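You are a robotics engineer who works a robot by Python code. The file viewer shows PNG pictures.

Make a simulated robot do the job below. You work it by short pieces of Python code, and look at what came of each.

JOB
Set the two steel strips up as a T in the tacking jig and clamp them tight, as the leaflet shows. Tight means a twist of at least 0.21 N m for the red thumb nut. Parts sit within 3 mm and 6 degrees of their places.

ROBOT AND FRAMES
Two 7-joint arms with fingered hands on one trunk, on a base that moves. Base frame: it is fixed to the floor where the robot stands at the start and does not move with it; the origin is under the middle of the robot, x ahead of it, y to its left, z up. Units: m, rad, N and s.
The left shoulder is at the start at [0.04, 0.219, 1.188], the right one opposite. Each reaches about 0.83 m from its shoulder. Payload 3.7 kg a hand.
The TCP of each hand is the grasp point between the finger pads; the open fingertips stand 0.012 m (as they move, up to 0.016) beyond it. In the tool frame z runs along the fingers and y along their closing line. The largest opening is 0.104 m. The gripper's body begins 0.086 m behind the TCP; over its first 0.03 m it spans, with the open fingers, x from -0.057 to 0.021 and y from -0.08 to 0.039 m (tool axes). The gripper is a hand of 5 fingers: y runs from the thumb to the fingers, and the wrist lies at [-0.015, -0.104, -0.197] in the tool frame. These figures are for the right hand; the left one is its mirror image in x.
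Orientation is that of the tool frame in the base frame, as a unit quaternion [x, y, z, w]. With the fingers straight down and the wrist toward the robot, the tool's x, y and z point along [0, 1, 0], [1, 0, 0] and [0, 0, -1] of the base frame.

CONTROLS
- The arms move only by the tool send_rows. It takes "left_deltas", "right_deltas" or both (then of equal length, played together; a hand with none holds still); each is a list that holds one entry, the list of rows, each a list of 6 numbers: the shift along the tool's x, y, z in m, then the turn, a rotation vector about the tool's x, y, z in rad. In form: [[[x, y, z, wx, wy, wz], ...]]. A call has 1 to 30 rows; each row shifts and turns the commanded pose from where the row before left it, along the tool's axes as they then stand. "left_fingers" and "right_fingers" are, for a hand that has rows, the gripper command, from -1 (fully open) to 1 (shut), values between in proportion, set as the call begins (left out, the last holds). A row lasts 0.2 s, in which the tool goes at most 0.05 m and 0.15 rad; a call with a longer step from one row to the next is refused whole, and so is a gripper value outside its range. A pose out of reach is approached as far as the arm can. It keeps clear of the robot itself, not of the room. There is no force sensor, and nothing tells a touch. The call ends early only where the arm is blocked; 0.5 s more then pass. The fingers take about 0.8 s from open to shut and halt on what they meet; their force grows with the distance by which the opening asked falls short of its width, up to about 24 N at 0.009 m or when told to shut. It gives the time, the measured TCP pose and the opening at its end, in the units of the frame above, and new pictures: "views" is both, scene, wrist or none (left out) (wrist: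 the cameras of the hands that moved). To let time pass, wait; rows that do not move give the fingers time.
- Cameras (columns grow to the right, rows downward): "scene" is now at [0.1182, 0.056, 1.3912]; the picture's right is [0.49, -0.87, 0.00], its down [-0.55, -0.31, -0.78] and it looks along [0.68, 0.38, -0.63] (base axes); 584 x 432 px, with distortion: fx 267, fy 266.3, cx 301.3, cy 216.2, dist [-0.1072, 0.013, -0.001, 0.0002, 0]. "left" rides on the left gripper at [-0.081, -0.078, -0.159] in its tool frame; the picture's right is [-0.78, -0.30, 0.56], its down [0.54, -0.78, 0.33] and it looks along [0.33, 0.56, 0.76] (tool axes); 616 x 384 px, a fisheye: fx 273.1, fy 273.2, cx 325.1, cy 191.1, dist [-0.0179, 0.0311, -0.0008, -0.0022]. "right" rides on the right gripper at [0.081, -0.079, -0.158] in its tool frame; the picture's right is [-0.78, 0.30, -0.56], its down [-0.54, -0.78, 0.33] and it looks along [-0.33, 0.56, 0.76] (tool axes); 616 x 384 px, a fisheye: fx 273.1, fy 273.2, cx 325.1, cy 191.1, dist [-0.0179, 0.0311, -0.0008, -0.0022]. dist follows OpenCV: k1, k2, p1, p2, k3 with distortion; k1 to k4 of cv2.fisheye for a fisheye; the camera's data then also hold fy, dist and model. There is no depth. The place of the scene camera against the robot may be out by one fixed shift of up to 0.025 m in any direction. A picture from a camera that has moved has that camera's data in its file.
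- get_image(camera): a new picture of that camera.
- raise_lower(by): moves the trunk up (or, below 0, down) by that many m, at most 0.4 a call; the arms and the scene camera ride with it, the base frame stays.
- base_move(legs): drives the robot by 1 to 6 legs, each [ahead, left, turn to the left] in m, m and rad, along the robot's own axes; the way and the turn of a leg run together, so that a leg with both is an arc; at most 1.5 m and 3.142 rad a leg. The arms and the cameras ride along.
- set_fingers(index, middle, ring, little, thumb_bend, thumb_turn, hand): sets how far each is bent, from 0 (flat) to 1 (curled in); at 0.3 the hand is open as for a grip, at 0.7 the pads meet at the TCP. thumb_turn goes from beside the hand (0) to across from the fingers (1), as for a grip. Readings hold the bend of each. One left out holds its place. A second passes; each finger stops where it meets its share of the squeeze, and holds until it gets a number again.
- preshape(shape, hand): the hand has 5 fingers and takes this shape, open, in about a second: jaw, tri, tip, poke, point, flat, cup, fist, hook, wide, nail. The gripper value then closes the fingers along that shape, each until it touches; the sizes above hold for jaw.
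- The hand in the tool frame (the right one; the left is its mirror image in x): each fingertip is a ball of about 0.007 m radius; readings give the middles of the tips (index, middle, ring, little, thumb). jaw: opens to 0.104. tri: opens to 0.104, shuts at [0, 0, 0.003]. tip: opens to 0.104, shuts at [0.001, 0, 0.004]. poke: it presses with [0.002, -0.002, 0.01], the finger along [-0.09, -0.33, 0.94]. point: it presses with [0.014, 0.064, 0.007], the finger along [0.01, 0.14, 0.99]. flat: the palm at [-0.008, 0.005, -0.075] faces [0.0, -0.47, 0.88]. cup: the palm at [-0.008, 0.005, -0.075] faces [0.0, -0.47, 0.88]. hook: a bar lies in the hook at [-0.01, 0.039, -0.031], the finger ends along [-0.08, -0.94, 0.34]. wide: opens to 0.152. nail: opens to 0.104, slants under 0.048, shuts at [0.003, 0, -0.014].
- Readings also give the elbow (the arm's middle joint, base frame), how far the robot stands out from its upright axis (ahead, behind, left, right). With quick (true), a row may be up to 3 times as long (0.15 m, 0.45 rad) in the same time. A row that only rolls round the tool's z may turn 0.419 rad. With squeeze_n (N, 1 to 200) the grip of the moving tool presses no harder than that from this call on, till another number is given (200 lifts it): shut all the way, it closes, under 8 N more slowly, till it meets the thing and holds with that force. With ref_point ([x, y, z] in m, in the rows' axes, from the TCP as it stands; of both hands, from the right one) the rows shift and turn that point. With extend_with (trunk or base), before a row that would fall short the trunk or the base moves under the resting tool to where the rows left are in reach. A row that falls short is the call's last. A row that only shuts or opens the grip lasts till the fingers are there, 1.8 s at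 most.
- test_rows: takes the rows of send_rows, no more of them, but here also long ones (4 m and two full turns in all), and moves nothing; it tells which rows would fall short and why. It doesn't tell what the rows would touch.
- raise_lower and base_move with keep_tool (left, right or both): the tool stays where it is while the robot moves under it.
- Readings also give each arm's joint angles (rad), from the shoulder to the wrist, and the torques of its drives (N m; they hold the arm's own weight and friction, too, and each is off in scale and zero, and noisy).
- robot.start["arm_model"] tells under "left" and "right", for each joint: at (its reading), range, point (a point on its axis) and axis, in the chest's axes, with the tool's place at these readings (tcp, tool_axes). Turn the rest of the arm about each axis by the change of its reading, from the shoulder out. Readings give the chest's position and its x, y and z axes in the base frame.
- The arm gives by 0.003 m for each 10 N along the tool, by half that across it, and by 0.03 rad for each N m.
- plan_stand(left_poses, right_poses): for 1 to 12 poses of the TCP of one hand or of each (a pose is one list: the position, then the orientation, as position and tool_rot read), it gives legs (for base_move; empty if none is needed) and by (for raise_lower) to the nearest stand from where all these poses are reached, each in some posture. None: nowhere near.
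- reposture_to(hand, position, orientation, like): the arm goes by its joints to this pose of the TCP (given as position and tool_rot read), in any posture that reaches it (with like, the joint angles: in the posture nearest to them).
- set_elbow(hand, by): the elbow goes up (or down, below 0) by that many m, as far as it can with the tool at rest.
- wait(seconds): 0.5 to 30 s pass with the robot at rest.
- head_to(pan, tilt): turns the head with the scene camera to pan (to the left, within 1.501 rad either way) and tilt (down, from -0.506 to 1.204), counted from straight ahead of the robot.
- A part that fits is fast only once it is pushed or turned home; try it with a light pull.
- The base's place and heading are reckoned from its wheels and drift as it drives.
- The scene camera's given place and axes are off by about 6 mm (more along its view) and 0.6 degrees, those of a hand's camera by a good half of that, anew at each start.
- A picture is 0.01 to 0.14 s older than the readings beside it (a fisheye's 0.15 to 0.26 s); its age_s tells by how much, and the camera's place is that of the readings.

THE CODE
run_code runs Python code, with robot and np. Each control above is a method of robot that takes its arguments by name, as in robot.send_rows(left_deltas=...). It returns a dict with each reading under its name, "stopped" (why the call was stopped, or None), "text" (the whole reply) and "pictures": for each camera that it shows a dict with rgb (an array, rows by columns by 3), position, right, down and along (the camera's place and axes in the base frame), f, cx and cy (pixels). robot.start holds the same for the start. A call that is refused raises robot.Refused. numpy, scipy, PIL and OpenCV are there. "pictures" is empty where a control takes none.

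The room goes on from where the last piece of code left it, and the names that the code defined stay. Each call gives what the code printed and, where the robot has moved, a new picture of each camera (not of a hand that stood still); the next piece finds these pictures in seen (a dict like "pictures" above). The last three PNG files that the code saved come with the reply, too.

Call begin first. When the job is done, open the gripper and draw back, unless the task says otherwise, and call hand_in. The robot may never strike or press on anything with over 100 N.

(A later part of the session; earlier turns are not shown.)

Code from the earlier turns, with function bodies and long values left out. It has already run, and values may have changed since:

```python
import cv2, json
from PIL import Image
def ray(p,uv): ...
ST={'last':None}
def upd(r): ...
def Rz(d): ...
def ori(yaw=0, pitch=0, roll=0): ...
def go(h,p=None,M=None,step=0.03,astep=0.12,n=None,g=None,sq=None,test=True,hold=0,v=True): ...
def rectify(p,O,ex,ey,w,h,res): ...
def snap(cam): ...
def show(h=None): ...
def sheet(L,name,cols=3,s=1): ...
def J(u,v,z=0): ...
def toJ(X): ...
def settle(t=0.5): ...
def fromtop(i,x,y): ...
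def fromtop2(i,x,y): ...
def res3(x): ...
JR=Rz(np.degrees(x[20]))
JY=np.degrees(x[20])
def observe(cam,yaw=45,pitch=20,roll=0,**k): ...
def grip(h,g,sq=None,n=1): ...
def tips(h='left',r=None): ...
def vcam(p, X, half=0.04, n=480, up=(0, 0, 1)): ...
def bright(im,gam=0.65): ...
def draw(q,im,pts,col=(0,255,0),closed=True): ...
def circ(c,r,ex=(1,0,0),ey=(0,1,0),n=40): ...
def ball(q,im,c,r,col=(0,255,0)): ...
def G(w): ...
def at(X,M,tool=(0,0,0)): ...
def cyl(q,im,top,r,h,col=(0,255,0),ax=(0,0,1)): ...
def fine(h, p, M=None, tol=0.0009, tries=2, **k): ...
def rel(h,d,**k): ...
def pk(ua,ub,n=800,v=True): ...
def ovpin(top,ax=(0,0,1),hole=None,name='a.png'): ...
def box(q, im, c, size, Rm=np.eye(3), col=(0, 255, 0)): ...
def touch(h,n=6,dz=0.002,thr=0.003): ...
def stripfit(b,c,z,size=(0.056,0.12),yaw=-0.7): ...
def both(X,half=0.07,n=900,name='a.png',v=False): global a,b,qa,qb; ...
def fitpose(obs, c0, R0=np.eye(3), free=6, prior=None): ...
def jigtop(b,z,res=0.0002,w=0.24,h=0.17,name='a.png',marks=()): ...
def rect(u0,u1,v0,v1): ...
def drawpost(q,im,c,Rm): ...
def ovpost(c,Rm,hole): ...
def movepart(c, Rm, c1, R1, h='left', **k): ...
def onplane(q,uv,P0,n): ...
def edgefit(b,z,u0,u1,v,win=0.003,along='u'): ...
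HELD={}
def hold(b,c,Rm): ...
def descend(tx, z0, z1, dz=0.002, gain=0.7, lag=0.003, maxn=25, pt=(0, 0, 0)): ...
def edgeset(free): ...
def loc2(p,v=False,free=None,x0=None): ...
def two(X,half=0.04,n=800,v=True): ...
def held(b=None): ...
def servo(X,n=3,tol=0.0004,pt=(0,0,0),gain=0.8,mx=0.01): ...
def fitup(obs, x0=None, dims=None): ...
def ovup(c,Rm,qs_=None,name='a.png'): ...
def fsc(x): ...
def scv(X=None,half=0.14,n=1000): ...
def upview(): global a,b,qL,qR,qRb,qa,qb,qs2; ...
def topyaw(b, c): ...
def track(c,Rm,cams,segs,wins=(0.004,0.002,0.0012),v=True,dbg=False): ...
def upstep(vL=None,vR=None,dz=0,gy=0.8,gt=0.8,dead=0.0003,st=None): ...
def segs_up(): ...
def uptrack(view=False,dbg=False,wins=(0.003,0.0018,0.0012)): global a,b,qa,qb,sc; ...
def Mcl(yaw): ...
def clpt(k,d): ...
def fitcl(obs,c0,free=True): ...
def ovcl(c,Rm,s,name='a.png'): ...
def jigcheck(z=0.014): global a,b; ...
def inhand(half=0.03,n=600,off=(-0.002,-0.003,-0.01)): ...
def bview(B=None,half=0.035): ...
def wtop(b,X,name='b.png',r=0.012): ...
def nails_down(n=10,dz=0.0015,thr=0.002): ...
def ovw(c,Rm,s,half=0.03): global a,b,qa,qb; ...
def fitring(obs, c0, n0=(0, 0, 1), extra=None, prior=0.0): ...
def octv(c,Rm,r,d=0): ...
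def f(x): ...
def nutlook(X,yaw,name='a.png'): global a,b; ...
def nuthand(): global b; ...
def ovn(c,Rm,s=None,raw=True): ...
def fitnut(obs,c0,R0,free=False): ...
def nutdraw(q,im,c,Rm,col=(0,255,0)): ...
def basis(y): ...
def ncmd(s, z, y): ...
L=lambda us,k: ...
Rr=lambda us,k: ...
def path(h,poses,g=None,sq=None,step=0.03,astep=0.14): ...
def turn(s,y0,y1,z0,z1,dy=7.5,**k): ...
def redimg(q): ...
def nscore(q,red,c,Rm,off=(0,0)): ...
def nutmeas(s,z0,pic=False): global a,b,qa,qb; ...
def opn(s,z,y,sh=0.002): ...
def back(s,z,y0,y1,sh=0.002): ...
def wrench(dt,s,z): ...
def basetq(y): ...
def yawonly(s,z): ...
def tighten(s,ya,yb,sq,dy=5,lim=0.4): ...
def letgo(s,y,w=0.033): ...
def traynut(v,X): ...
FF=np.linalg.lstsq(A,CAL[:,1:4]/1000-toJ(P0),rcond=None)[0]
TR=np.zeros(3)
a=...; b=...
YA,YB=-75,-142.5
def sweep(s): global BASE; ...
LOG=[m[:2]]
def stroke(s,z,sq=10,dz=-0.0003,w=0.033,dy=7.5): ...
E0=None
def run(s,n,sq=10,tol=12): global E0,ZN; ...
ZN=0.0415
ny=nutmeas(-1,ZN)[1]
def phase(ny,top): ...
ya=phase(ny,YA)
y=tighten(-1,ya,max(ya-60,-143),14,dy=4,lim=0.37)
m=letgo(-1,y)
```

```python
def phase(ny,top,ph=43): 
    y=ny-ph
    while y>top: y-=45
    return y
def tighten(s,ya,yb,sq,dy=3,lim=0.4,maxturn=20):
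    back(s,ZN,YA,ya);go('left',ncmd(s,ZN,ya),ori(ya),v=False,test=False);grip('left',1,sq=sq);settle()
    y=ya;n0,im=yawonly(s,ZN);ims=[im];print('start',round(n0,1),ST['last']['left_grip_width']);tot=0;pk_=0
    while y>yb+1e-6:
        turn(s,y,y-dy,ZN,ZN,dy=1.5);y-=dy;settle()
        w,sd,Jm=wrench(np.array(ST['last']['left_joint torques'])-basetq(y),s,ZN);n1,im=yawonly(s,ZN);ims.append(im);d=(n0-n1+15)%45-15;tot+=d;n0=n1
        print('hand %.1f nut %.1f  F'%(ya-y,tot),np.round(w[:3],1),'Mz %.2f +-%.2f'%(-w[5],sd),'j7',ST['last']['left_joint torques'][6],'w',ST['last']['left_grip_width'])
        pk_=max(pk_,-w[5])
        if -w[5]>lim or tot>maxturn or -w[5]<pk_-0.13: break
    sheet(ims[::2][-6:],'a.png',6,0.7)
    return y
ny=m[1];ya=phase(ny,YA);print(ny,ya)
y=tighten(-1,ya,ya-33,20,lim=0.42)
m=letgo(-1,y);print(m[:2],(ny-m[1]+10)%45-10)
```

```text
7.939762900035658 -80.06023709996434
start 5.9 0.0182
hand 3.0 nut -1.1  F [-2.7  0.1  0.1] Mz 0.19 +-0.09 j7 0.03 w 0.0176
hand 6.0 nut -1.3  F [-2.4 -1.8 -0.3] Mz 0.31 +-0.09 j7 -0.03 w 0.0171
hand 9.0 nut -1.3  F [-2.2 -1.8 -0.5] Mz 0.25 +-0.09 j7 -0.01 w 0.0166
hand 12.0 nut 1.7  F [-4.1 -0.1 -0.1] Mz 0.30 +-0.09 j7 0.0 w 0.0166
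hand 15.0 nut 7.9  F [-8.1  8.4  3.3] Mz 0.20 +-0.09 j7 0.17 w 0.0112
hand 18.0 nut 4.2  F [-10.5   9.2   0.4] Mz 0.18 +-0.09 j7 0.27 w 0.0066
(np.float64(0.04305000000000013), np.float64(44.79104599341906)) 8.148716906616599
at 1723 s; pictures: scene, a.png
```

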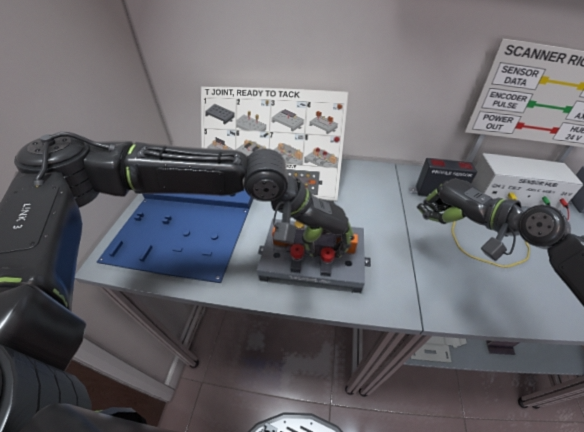

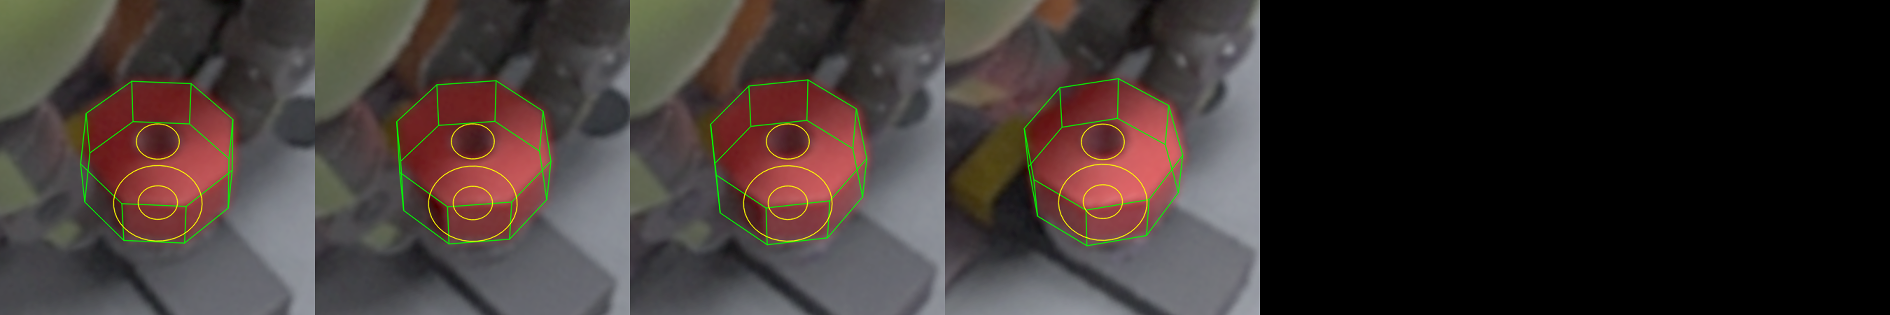

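```python
rel('left',[0,0,0.04],step=0.01,v=False)
FF2,TR2,H2=FF.copy(),TR.copy(),dict(HELD)
YA,YB=-67.5,-132.5;ZN=0.0412
go('left',opn(1,ZN+0.04,YA),ori(YA),v=False);settle()
def recentre(s,z,n=2):
    for i in range(n):
        e=toJ(held()[0]+ori(YA)[:,1]*0.002)-[-0.048,s*0.032,z];print('e',np.round(e*1000,1));TR[:]-=0.8*e;go('left',opn(s,z,YA),ori(YA),v=False,test=False);settle()
go('left',opn(1,ZN+0.018,YA),ori(YA),step=0.008,v=False);settle()
recentre(1,ZN+0.018)
go('left',opn(1,ZN,YA),ori(YA),step=0.005,v=False);settle()
recentre(1,ZN,1)
sweep(1)
m=nutmeas(1,ZN);print(m[:2]);Image.fromarray(m[3]).save('b.png');show('left')
```

```text
e [-0.2  1.5 -0.9]
e [0.3 0.7 0.1]
e [-0.9 -0.9  0.5]
centring [1.1 0.2 0.4] [0.5 0.2 0.3]
(np.float64(0.04135000000000009), np.float64(12.158424503763866))
l p [ 0.6534 -0.1613  0.9445] err [ 1.   3.3 -3.4] [-0.2 -0.   0.6] w 0.0335 q [ 1.54  1.12 -1.72  2.05  1.42 -0.77  0.1 ] elb [0.51 0.2  1.19]
at 1744 s; pictures: scene, left, b.png
```

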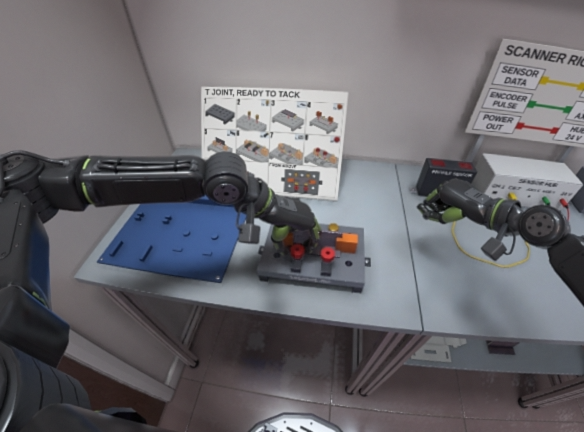

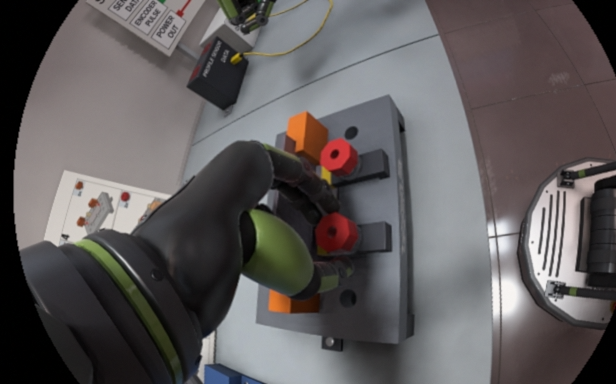

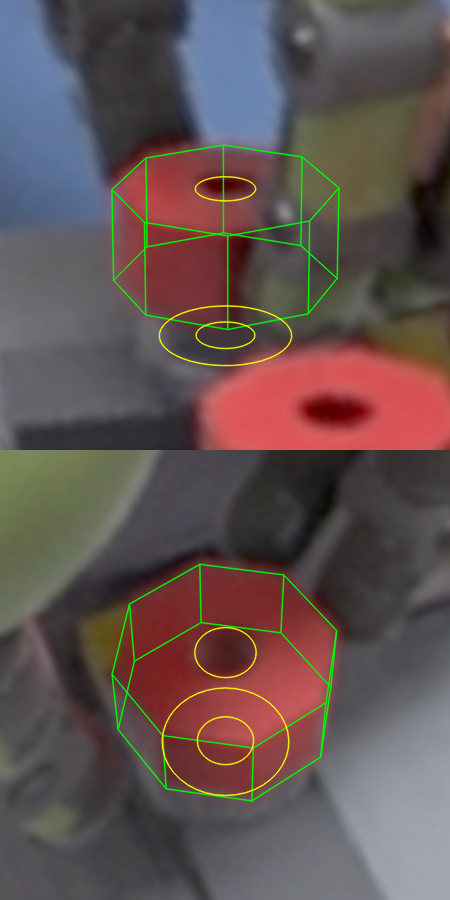

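```python
def tighten(s,ya,yb,sq,dy=3,lim=0.4,maxturn=20):
    back(s,ZN,YA,ya);go('left',ncmd(s,ZN,ya),ori(ya),v=False,test=False);grip('left',1,sq=sq);settle()
    y=ya;n0,im=yawonly(s,ZN);ims=[im];print('start',round(n0,1),ST['last']['left_grip_width']);tot=0;pk_=0
    while y>yb+1e-6:
        turn(s,y,y-dy,ZN,ZN,dy=1.5);y-=dy;settle()
        w,sd,Jm=wrench(np.array(ST['last']['left_joint torques'])-basetq(y),s,ZN);n1,im=yawonly(s,ZN);ims.append(im);d=(n0-n1+15)%45-15;tot+=d;n0=n1
        print('hand %.1f nut %.1f  F'%(ya-y,tot),np.round(w[:3],1),'Mz %.2f +-%.2f'%(-w[5],sd),'j7',ST['last']['left_joint torques'][6],'w',ST['last']['left_grip_width'],'thumb x',round(ST['last']['left_fingertips'][4][0]*1000,1))
        pk_=max(pk_,-w[5])
        if -w[5]>lim or tot>maxturn or -w[5]<pk_-0.12 or ST['last']['left_grip_width']<0.016: break
    sheet(ims[::2][-6:],'a.png',6,0.7)
    return y
ny=m[1];ya=phase(ny,YA,42);print(ny,ya)
y=tighten(1,ya,ya-36,15,lim=0.42,maxturn=14)
m=letgo(1,y);print(m[:2],(ny-m[1]+10)%45-10)
```

```text
12.158424503763866 -74.84157549623613
start 11.5 0.0201
hand 3.0 nut -0.0  F [-0.1 -1.1 -1.1] Mz 0.04 +-0.08 j7 0.05 w 0.0209 thumb x -1.6
hand 6.0 nut 1.1  F [-1.8 -1.1  1.8] Mz 0.18 +-0.08 j7 0.05 w 0.0199 thumb x -0.6
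hand 9.0 nut 1.8  F [-1.4 -2.2  0. ] Mz 0.22 +-0.09 j7 0.0 w 0.02 thumb x -2.8
hand 12.0 nut 0.8  F [-1.4 -2.  -0.2] Mz 0.33 +-0.09 j7 -0.09 w 0.0199 thumb x -0.7
hand 15.0 nut 7.5  F [-1.  -2.5  0.9] Mz 0.39 +-0.09 j7 -0.14 w 0.0194 thumb x -0.4
hand 18.0 nut 9.7  F [-2.2  0.   2. ] Mz 0.30 +-0.09 j7 -0.06 w 0.0197 thumb x -0.4
hand 21.0 nut 12.5  F [-1.8 -1.9  0.5] Mz 0.42 +-0.09 j7 -0.15 w 0.0197 thumb x -0.4
(np.float64(0.041250000000000085), np.float64(42.365661037823976)) 14.792763465939892
at 1759 s; pictures: scene, a.png
```

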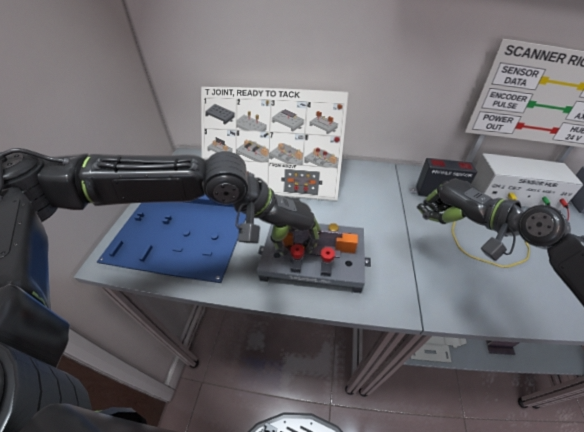

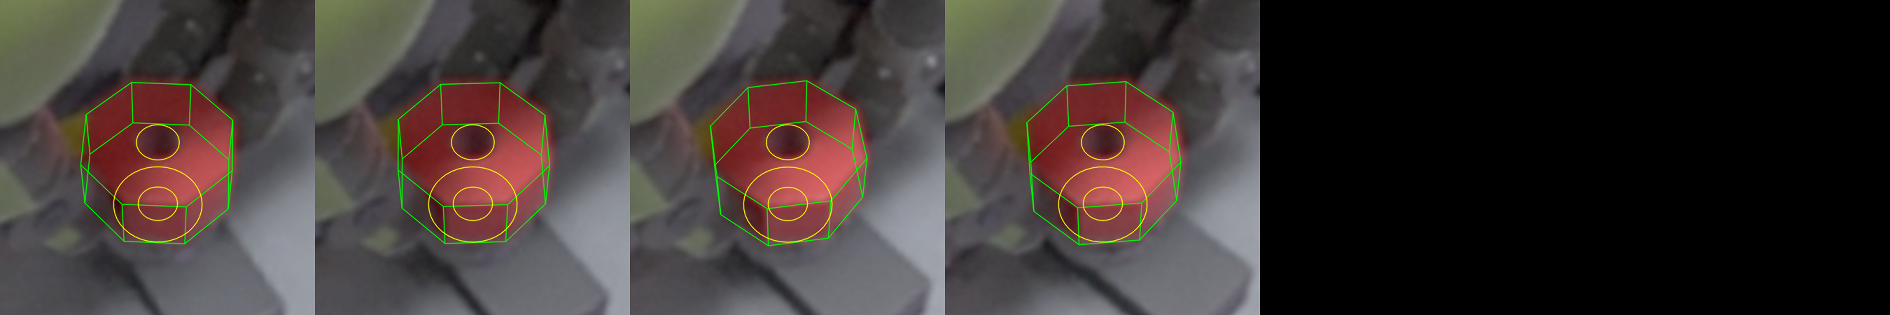

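```python
rel('left',[0,0,0.04],step=0.01,v=False)
YA,YB=-75,-142.5;ZN=0.0413
go('left',opn(-1,ZN+0.04,YA),ori(YA),v=False)
go('left',opn(-1,ZN+0.018,YA),ori(YA),step=0.008,v=False);settle()
recentre(-1,ZN+0.018)
go('left',opn(-1,ZN,YA),ori(YA),step=0.005,v=False);settle()
sweep(-1)
m=nutmeas(-1,ZN);ny=m[1];ya=phase(ny,YA,42);print(ny,ya)
y=tighten(-1,ya,max(ya-27,-143),15,lim=0.38,maxturn=8)
m=letgo(-1,y);print(m[:2],(ny-m[1]+10)%45-10)
```

```text
e [ 0.6  0.4 -0.4]
e [-0.   0.4 -0.5]
centring [-0.  -0.8  0.5] [0.3 0.3 0.2]
1.5834814693497925 -85.41651853065021
start 1.5 0.0196
hand 3.0 nut -0.1  F [-2.2  0.   0.8] Mz 0.09 +-0.08 j7 0.08 w 0.0198 thumb x -0.8
hand 6.0 nut 1.4  F [-2.7  0.1  1.3] Mz 0.19 +-0.08 j7 0.04 w 0.0192 thumb x -0.8
hand 9.0 nut 2.2  F [-2.4 -0.5  0.2] Mz 0.23 +-0.08 j7 -0.01 w 0.0194 thumb x -0.3
hand 12.0 nut 1.6  F [-2.3  0.2 -0.3] Mz 0.31 +-0.09 j7 -0.09 w 0.0191 thumb x -0.3
hand 15.0 nut 8.2  F [-2.9 -0.  -0.1] Mz 0.30 +-0.09 j7 -0.05 w 0.019 thumb x -0.5
(np.float64(0.043000000000000135), np.float64(40.35754066030475)) 6.225940809045042
at 1792 s; pictures: scene, left, a.png
```

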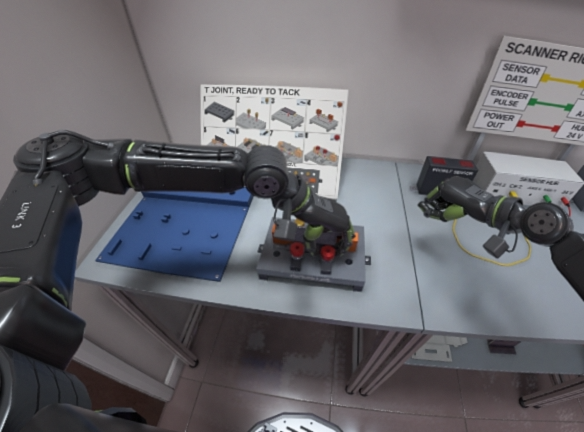

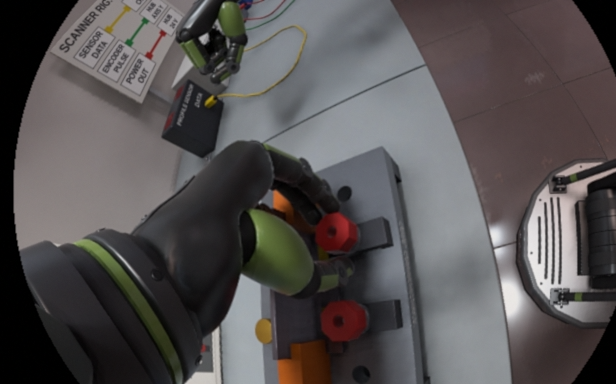

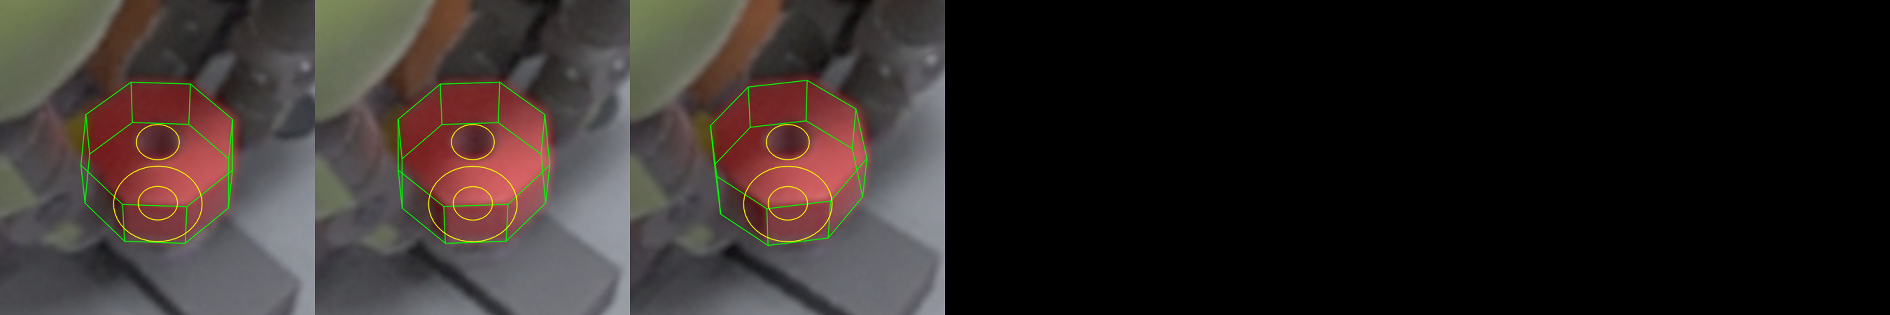

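```python
rel('left',[0,0,0.06],step=0.01,v=False)
go('left',J(0.02,0.10,0.10),ori(JY));settle()
jigcheck()
im=bright(rectify(b,J(0.09,0.14,0.0),-JR[:,1],-JR[:,0],0.28,0.19,0.0002))
lf=bright(vcam(b,b['position']+ray(b,(330,105))*0.3 if np.ndim(ray(b,(330,105)))==1 else J(0.2,0,0),0.12,950)['rgb'])
sheet([im,lf],'c.png',2)
```

```text
l p [ 0.7215 -0.0954  1.0039] err [ 0.9  3.3 -3.4] [0.1 0.2 0.2] w 0.0319 q [ 1.74  1.07 -1.74  2.09  1.   -1.36  1.38] elb [0.52 0.2  1.22]
left inliers 140 of 207 [ 0.2  0.  -0.6 -0.5 -1.3 -2.4]
right inliers 71 of 117 [ 6.2  0.5 -0.5 -4.8  2.4  0.2]
at 1796 s; pictures: scene, left, b.png, a.png
```

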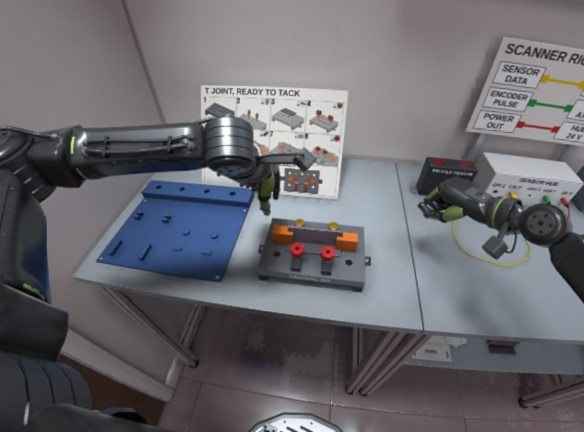

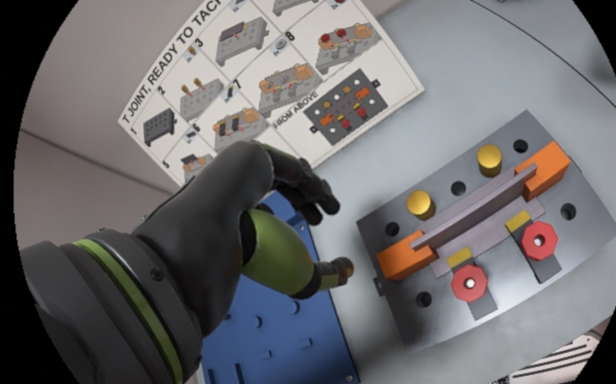

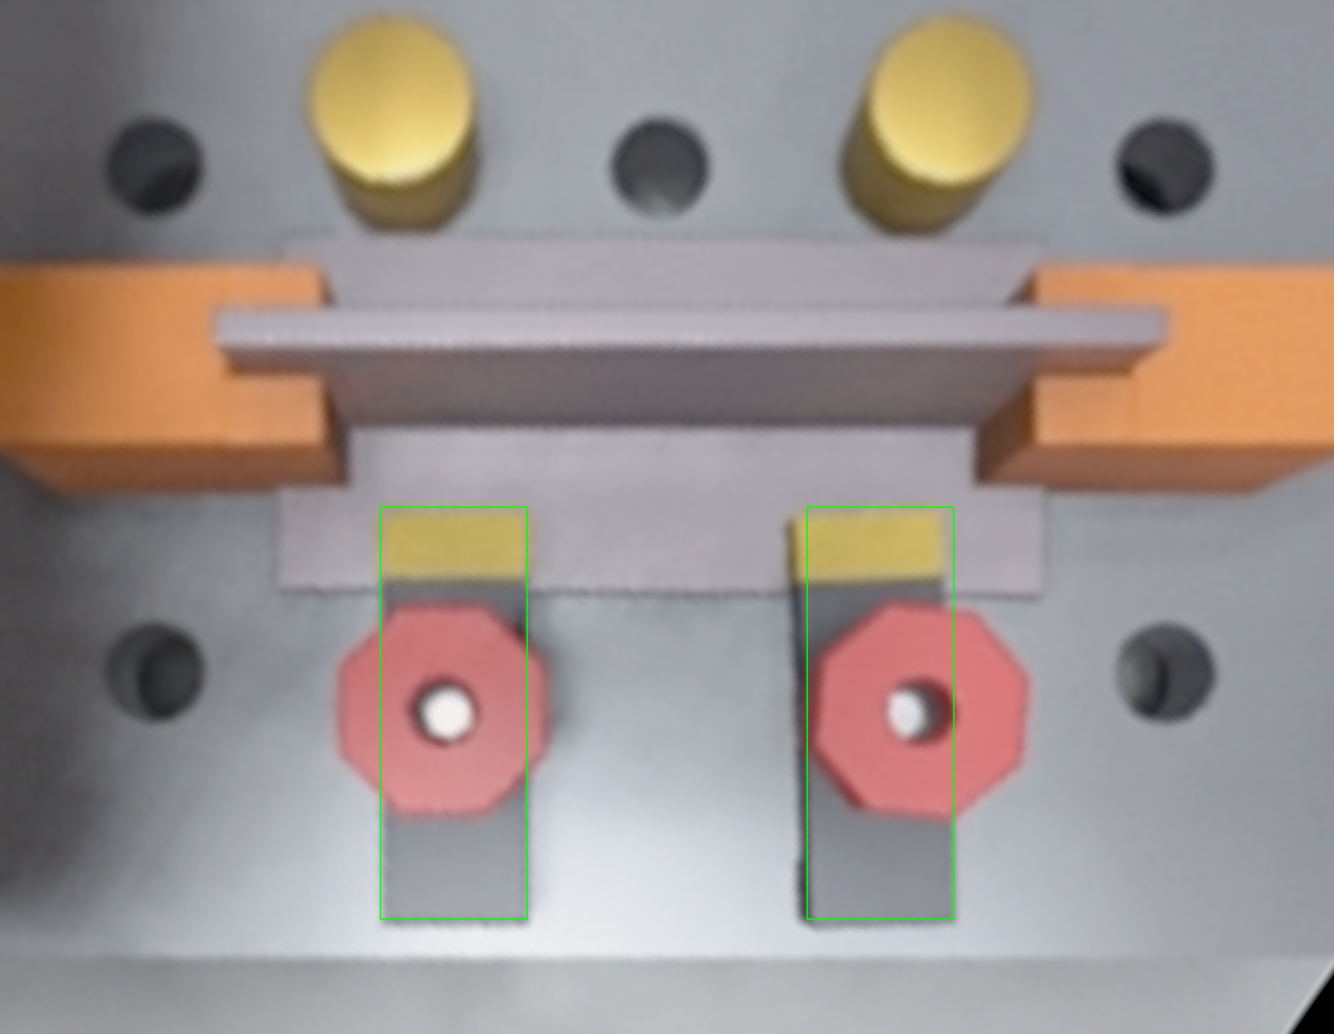

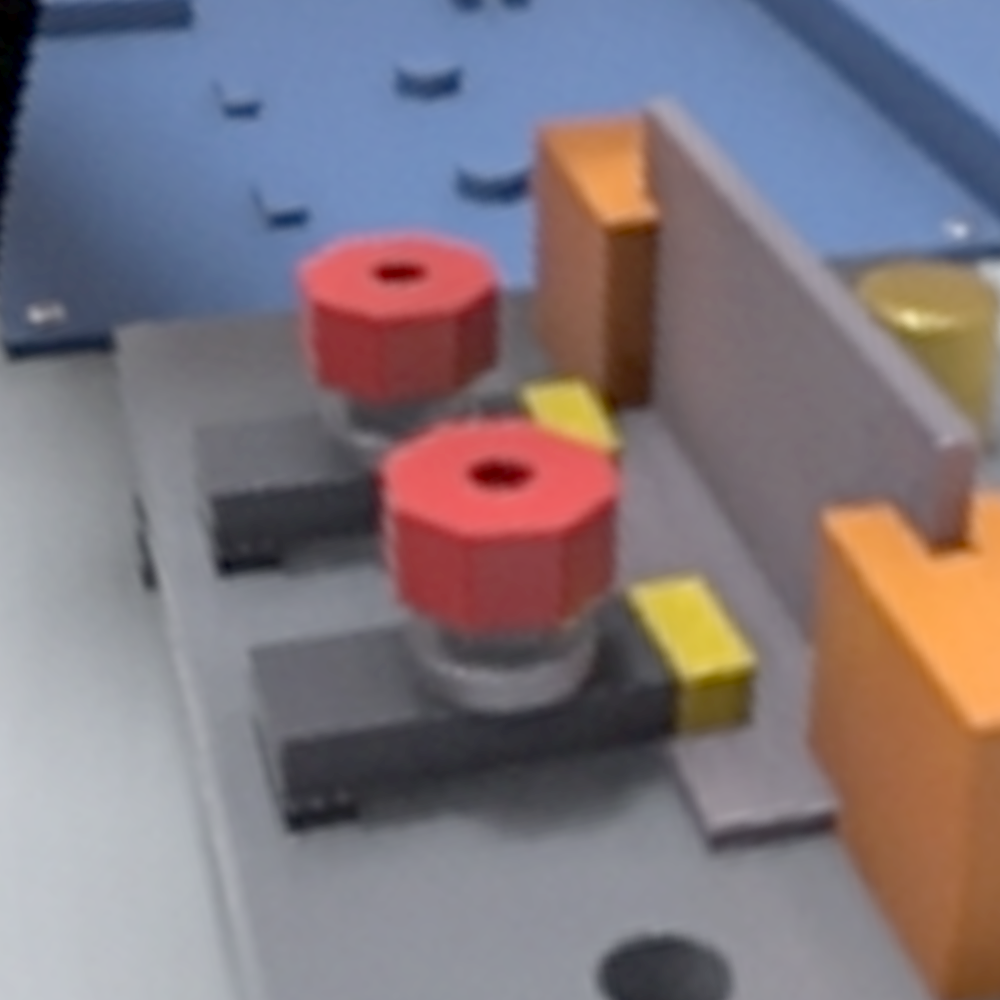

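```python
for s in(1,-1):
    q=vcam(a,J(-0.048,s*0.032,0.036),0.03,450);ra=redimg(q);ny=yawonly(s,0.0412)[0];zs=np.arange(0.038,0.045,0.0001)
    print(s,'top',round(zs[int(np.argmax([nscore(q,ra,J(-0.048,s*0.032,z),Rz(ny)) for z in zs]))]*1000,1))
raw=b['rgb'];crop=cv2.resize(raw[55:165,270:410],None,fx=6,fy=6,interpolation=cv2.INTER_CUBIC)
Mr=cv2.getRotationMatrix2D((420,330),-38,1);crop=cv2.warpAffine(crop,Mr,(840,660))
top=bright(rectify(b,J(0.09,0.14,0.0),-JR[:,1],-JR[:,0],0.28,0.19,0.0003))
sheet([crop,top],'d.png',2)
```

```text
1 top 41.7
-1 top 41.7
at 1796 s; pictures: d.png
```

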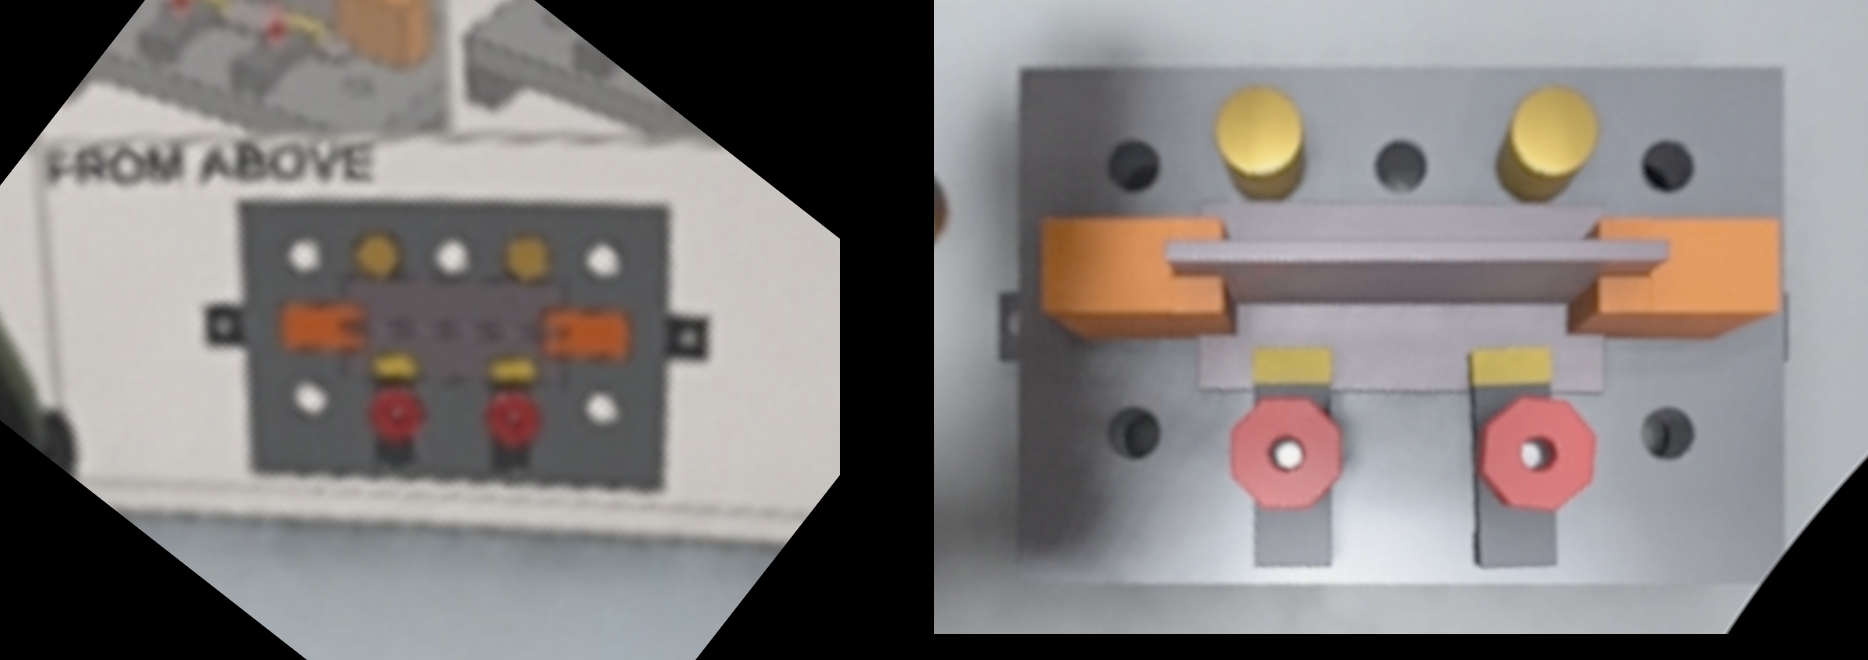

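```python
go('left',[0.68,0.0,1.06],ori(0),v=False)
go('left',[0.60,0.08,1.08],ori(0))
rel('right',[-0.03,-0.02,0.08],v=False)
rel('right',[-0.08,-0.02,0.02])
upd(robot.preshape(shape='jaw',hand='left'));upd(robot.preshape(shape='jaw',hand='right'))
grip('left',-1);grip('right',-1);settle(2)
show()
sc=snap('scene');Image.fromarray(bright(vcam(sc,J(0,0,0.02),0.15,1000)['rgb'])).save('a.png')
```

```text
l p [0.6017 0.0828 1.0767] err [ 1.7  2.8 -3.3] [-0.1  0.2  0.1] w 0.0319 q [ 1.99  1.82 -1.53  2.41  1.35 -1.53  0.85] elb [0.32 0.3  1.16]
r p [ 0.6458 -0.4786  1.0817] err [ 0.8 -1.3 -1. ] [-0.2 -0.2 -0.1] w 0.0 q [ 1.21  1.   -1.06  1.85  1.73 -0.68 -0.32] elb [ 0.25 -0.73  1.13]
l p [0.6009 0.0818 1.0779] err [ 0.9  1.8 -2.1] [-0.1  0.2  0.1] w 0.0972 q [ 1.99  1.83 -1.54  2.41  1.34 -1.52  0.85] elb [0.32 0.3  1.17]
r p [ 0.646  -0.4786  1.0818] err [ 1.  -1.4 -0.9] [-0.3 -0.1  0.1] w 0.0966 q [ 1.21  0.99 -1.06  1.85  1.74 -0.68 -0.32] elb [ 0.25 -0.73  1.13]
at 1808 s; pictures: scene, right, left, a.png
```

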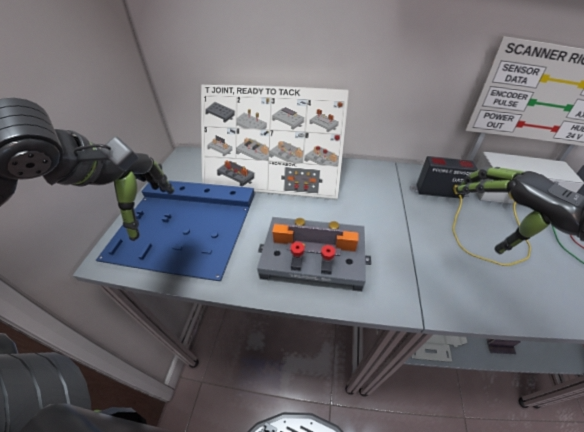

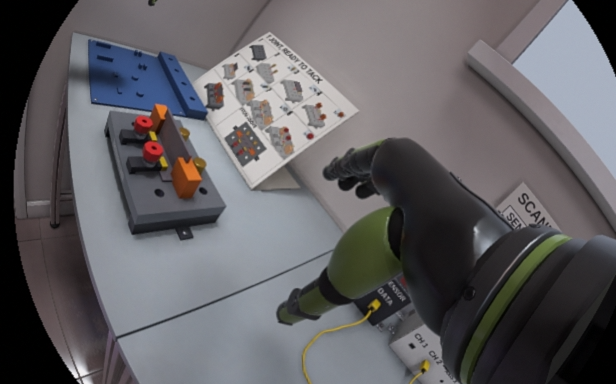

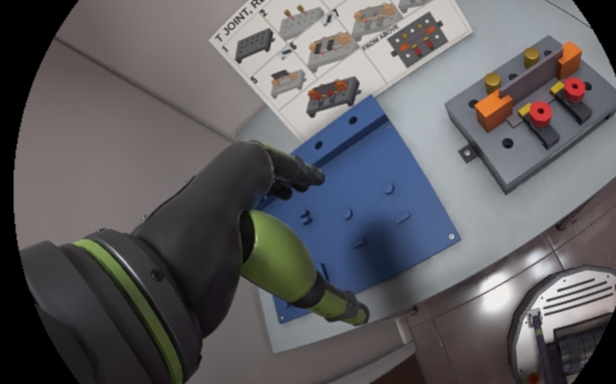

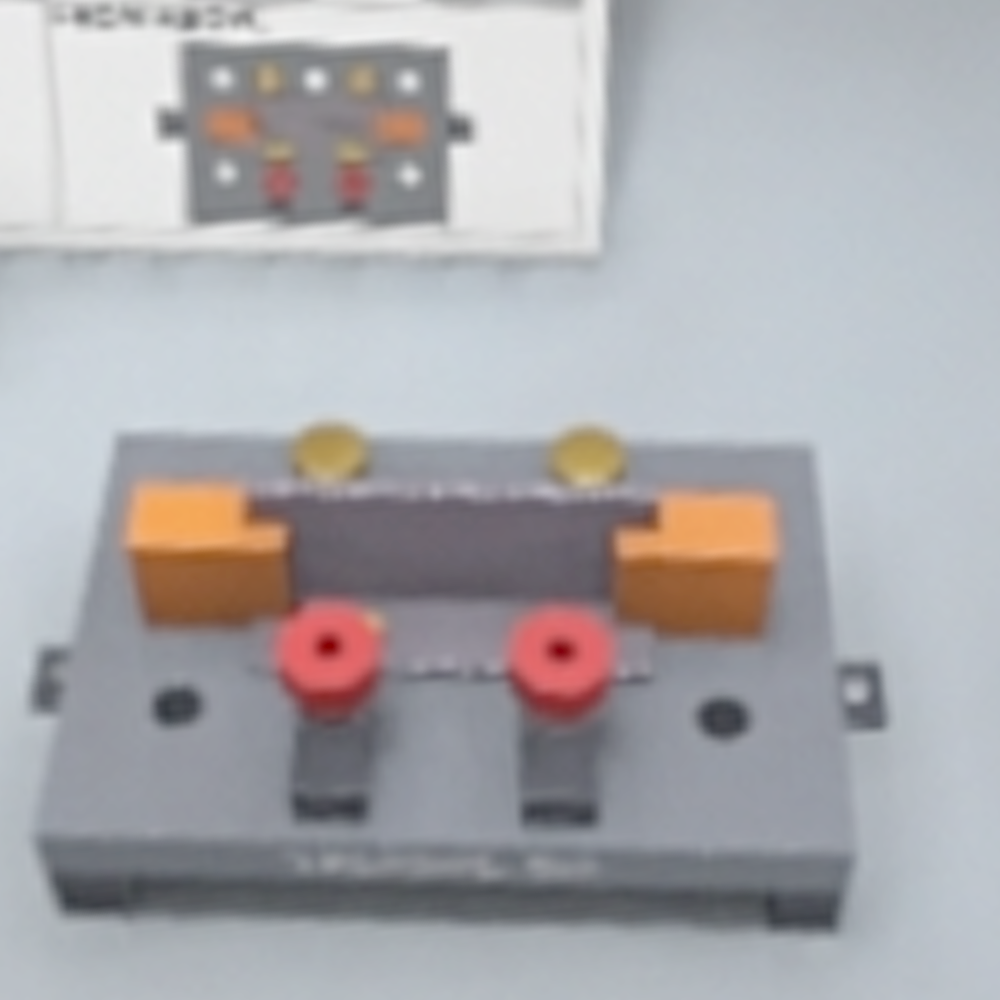

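Request:
hand_in()

```text
Handed in.
```

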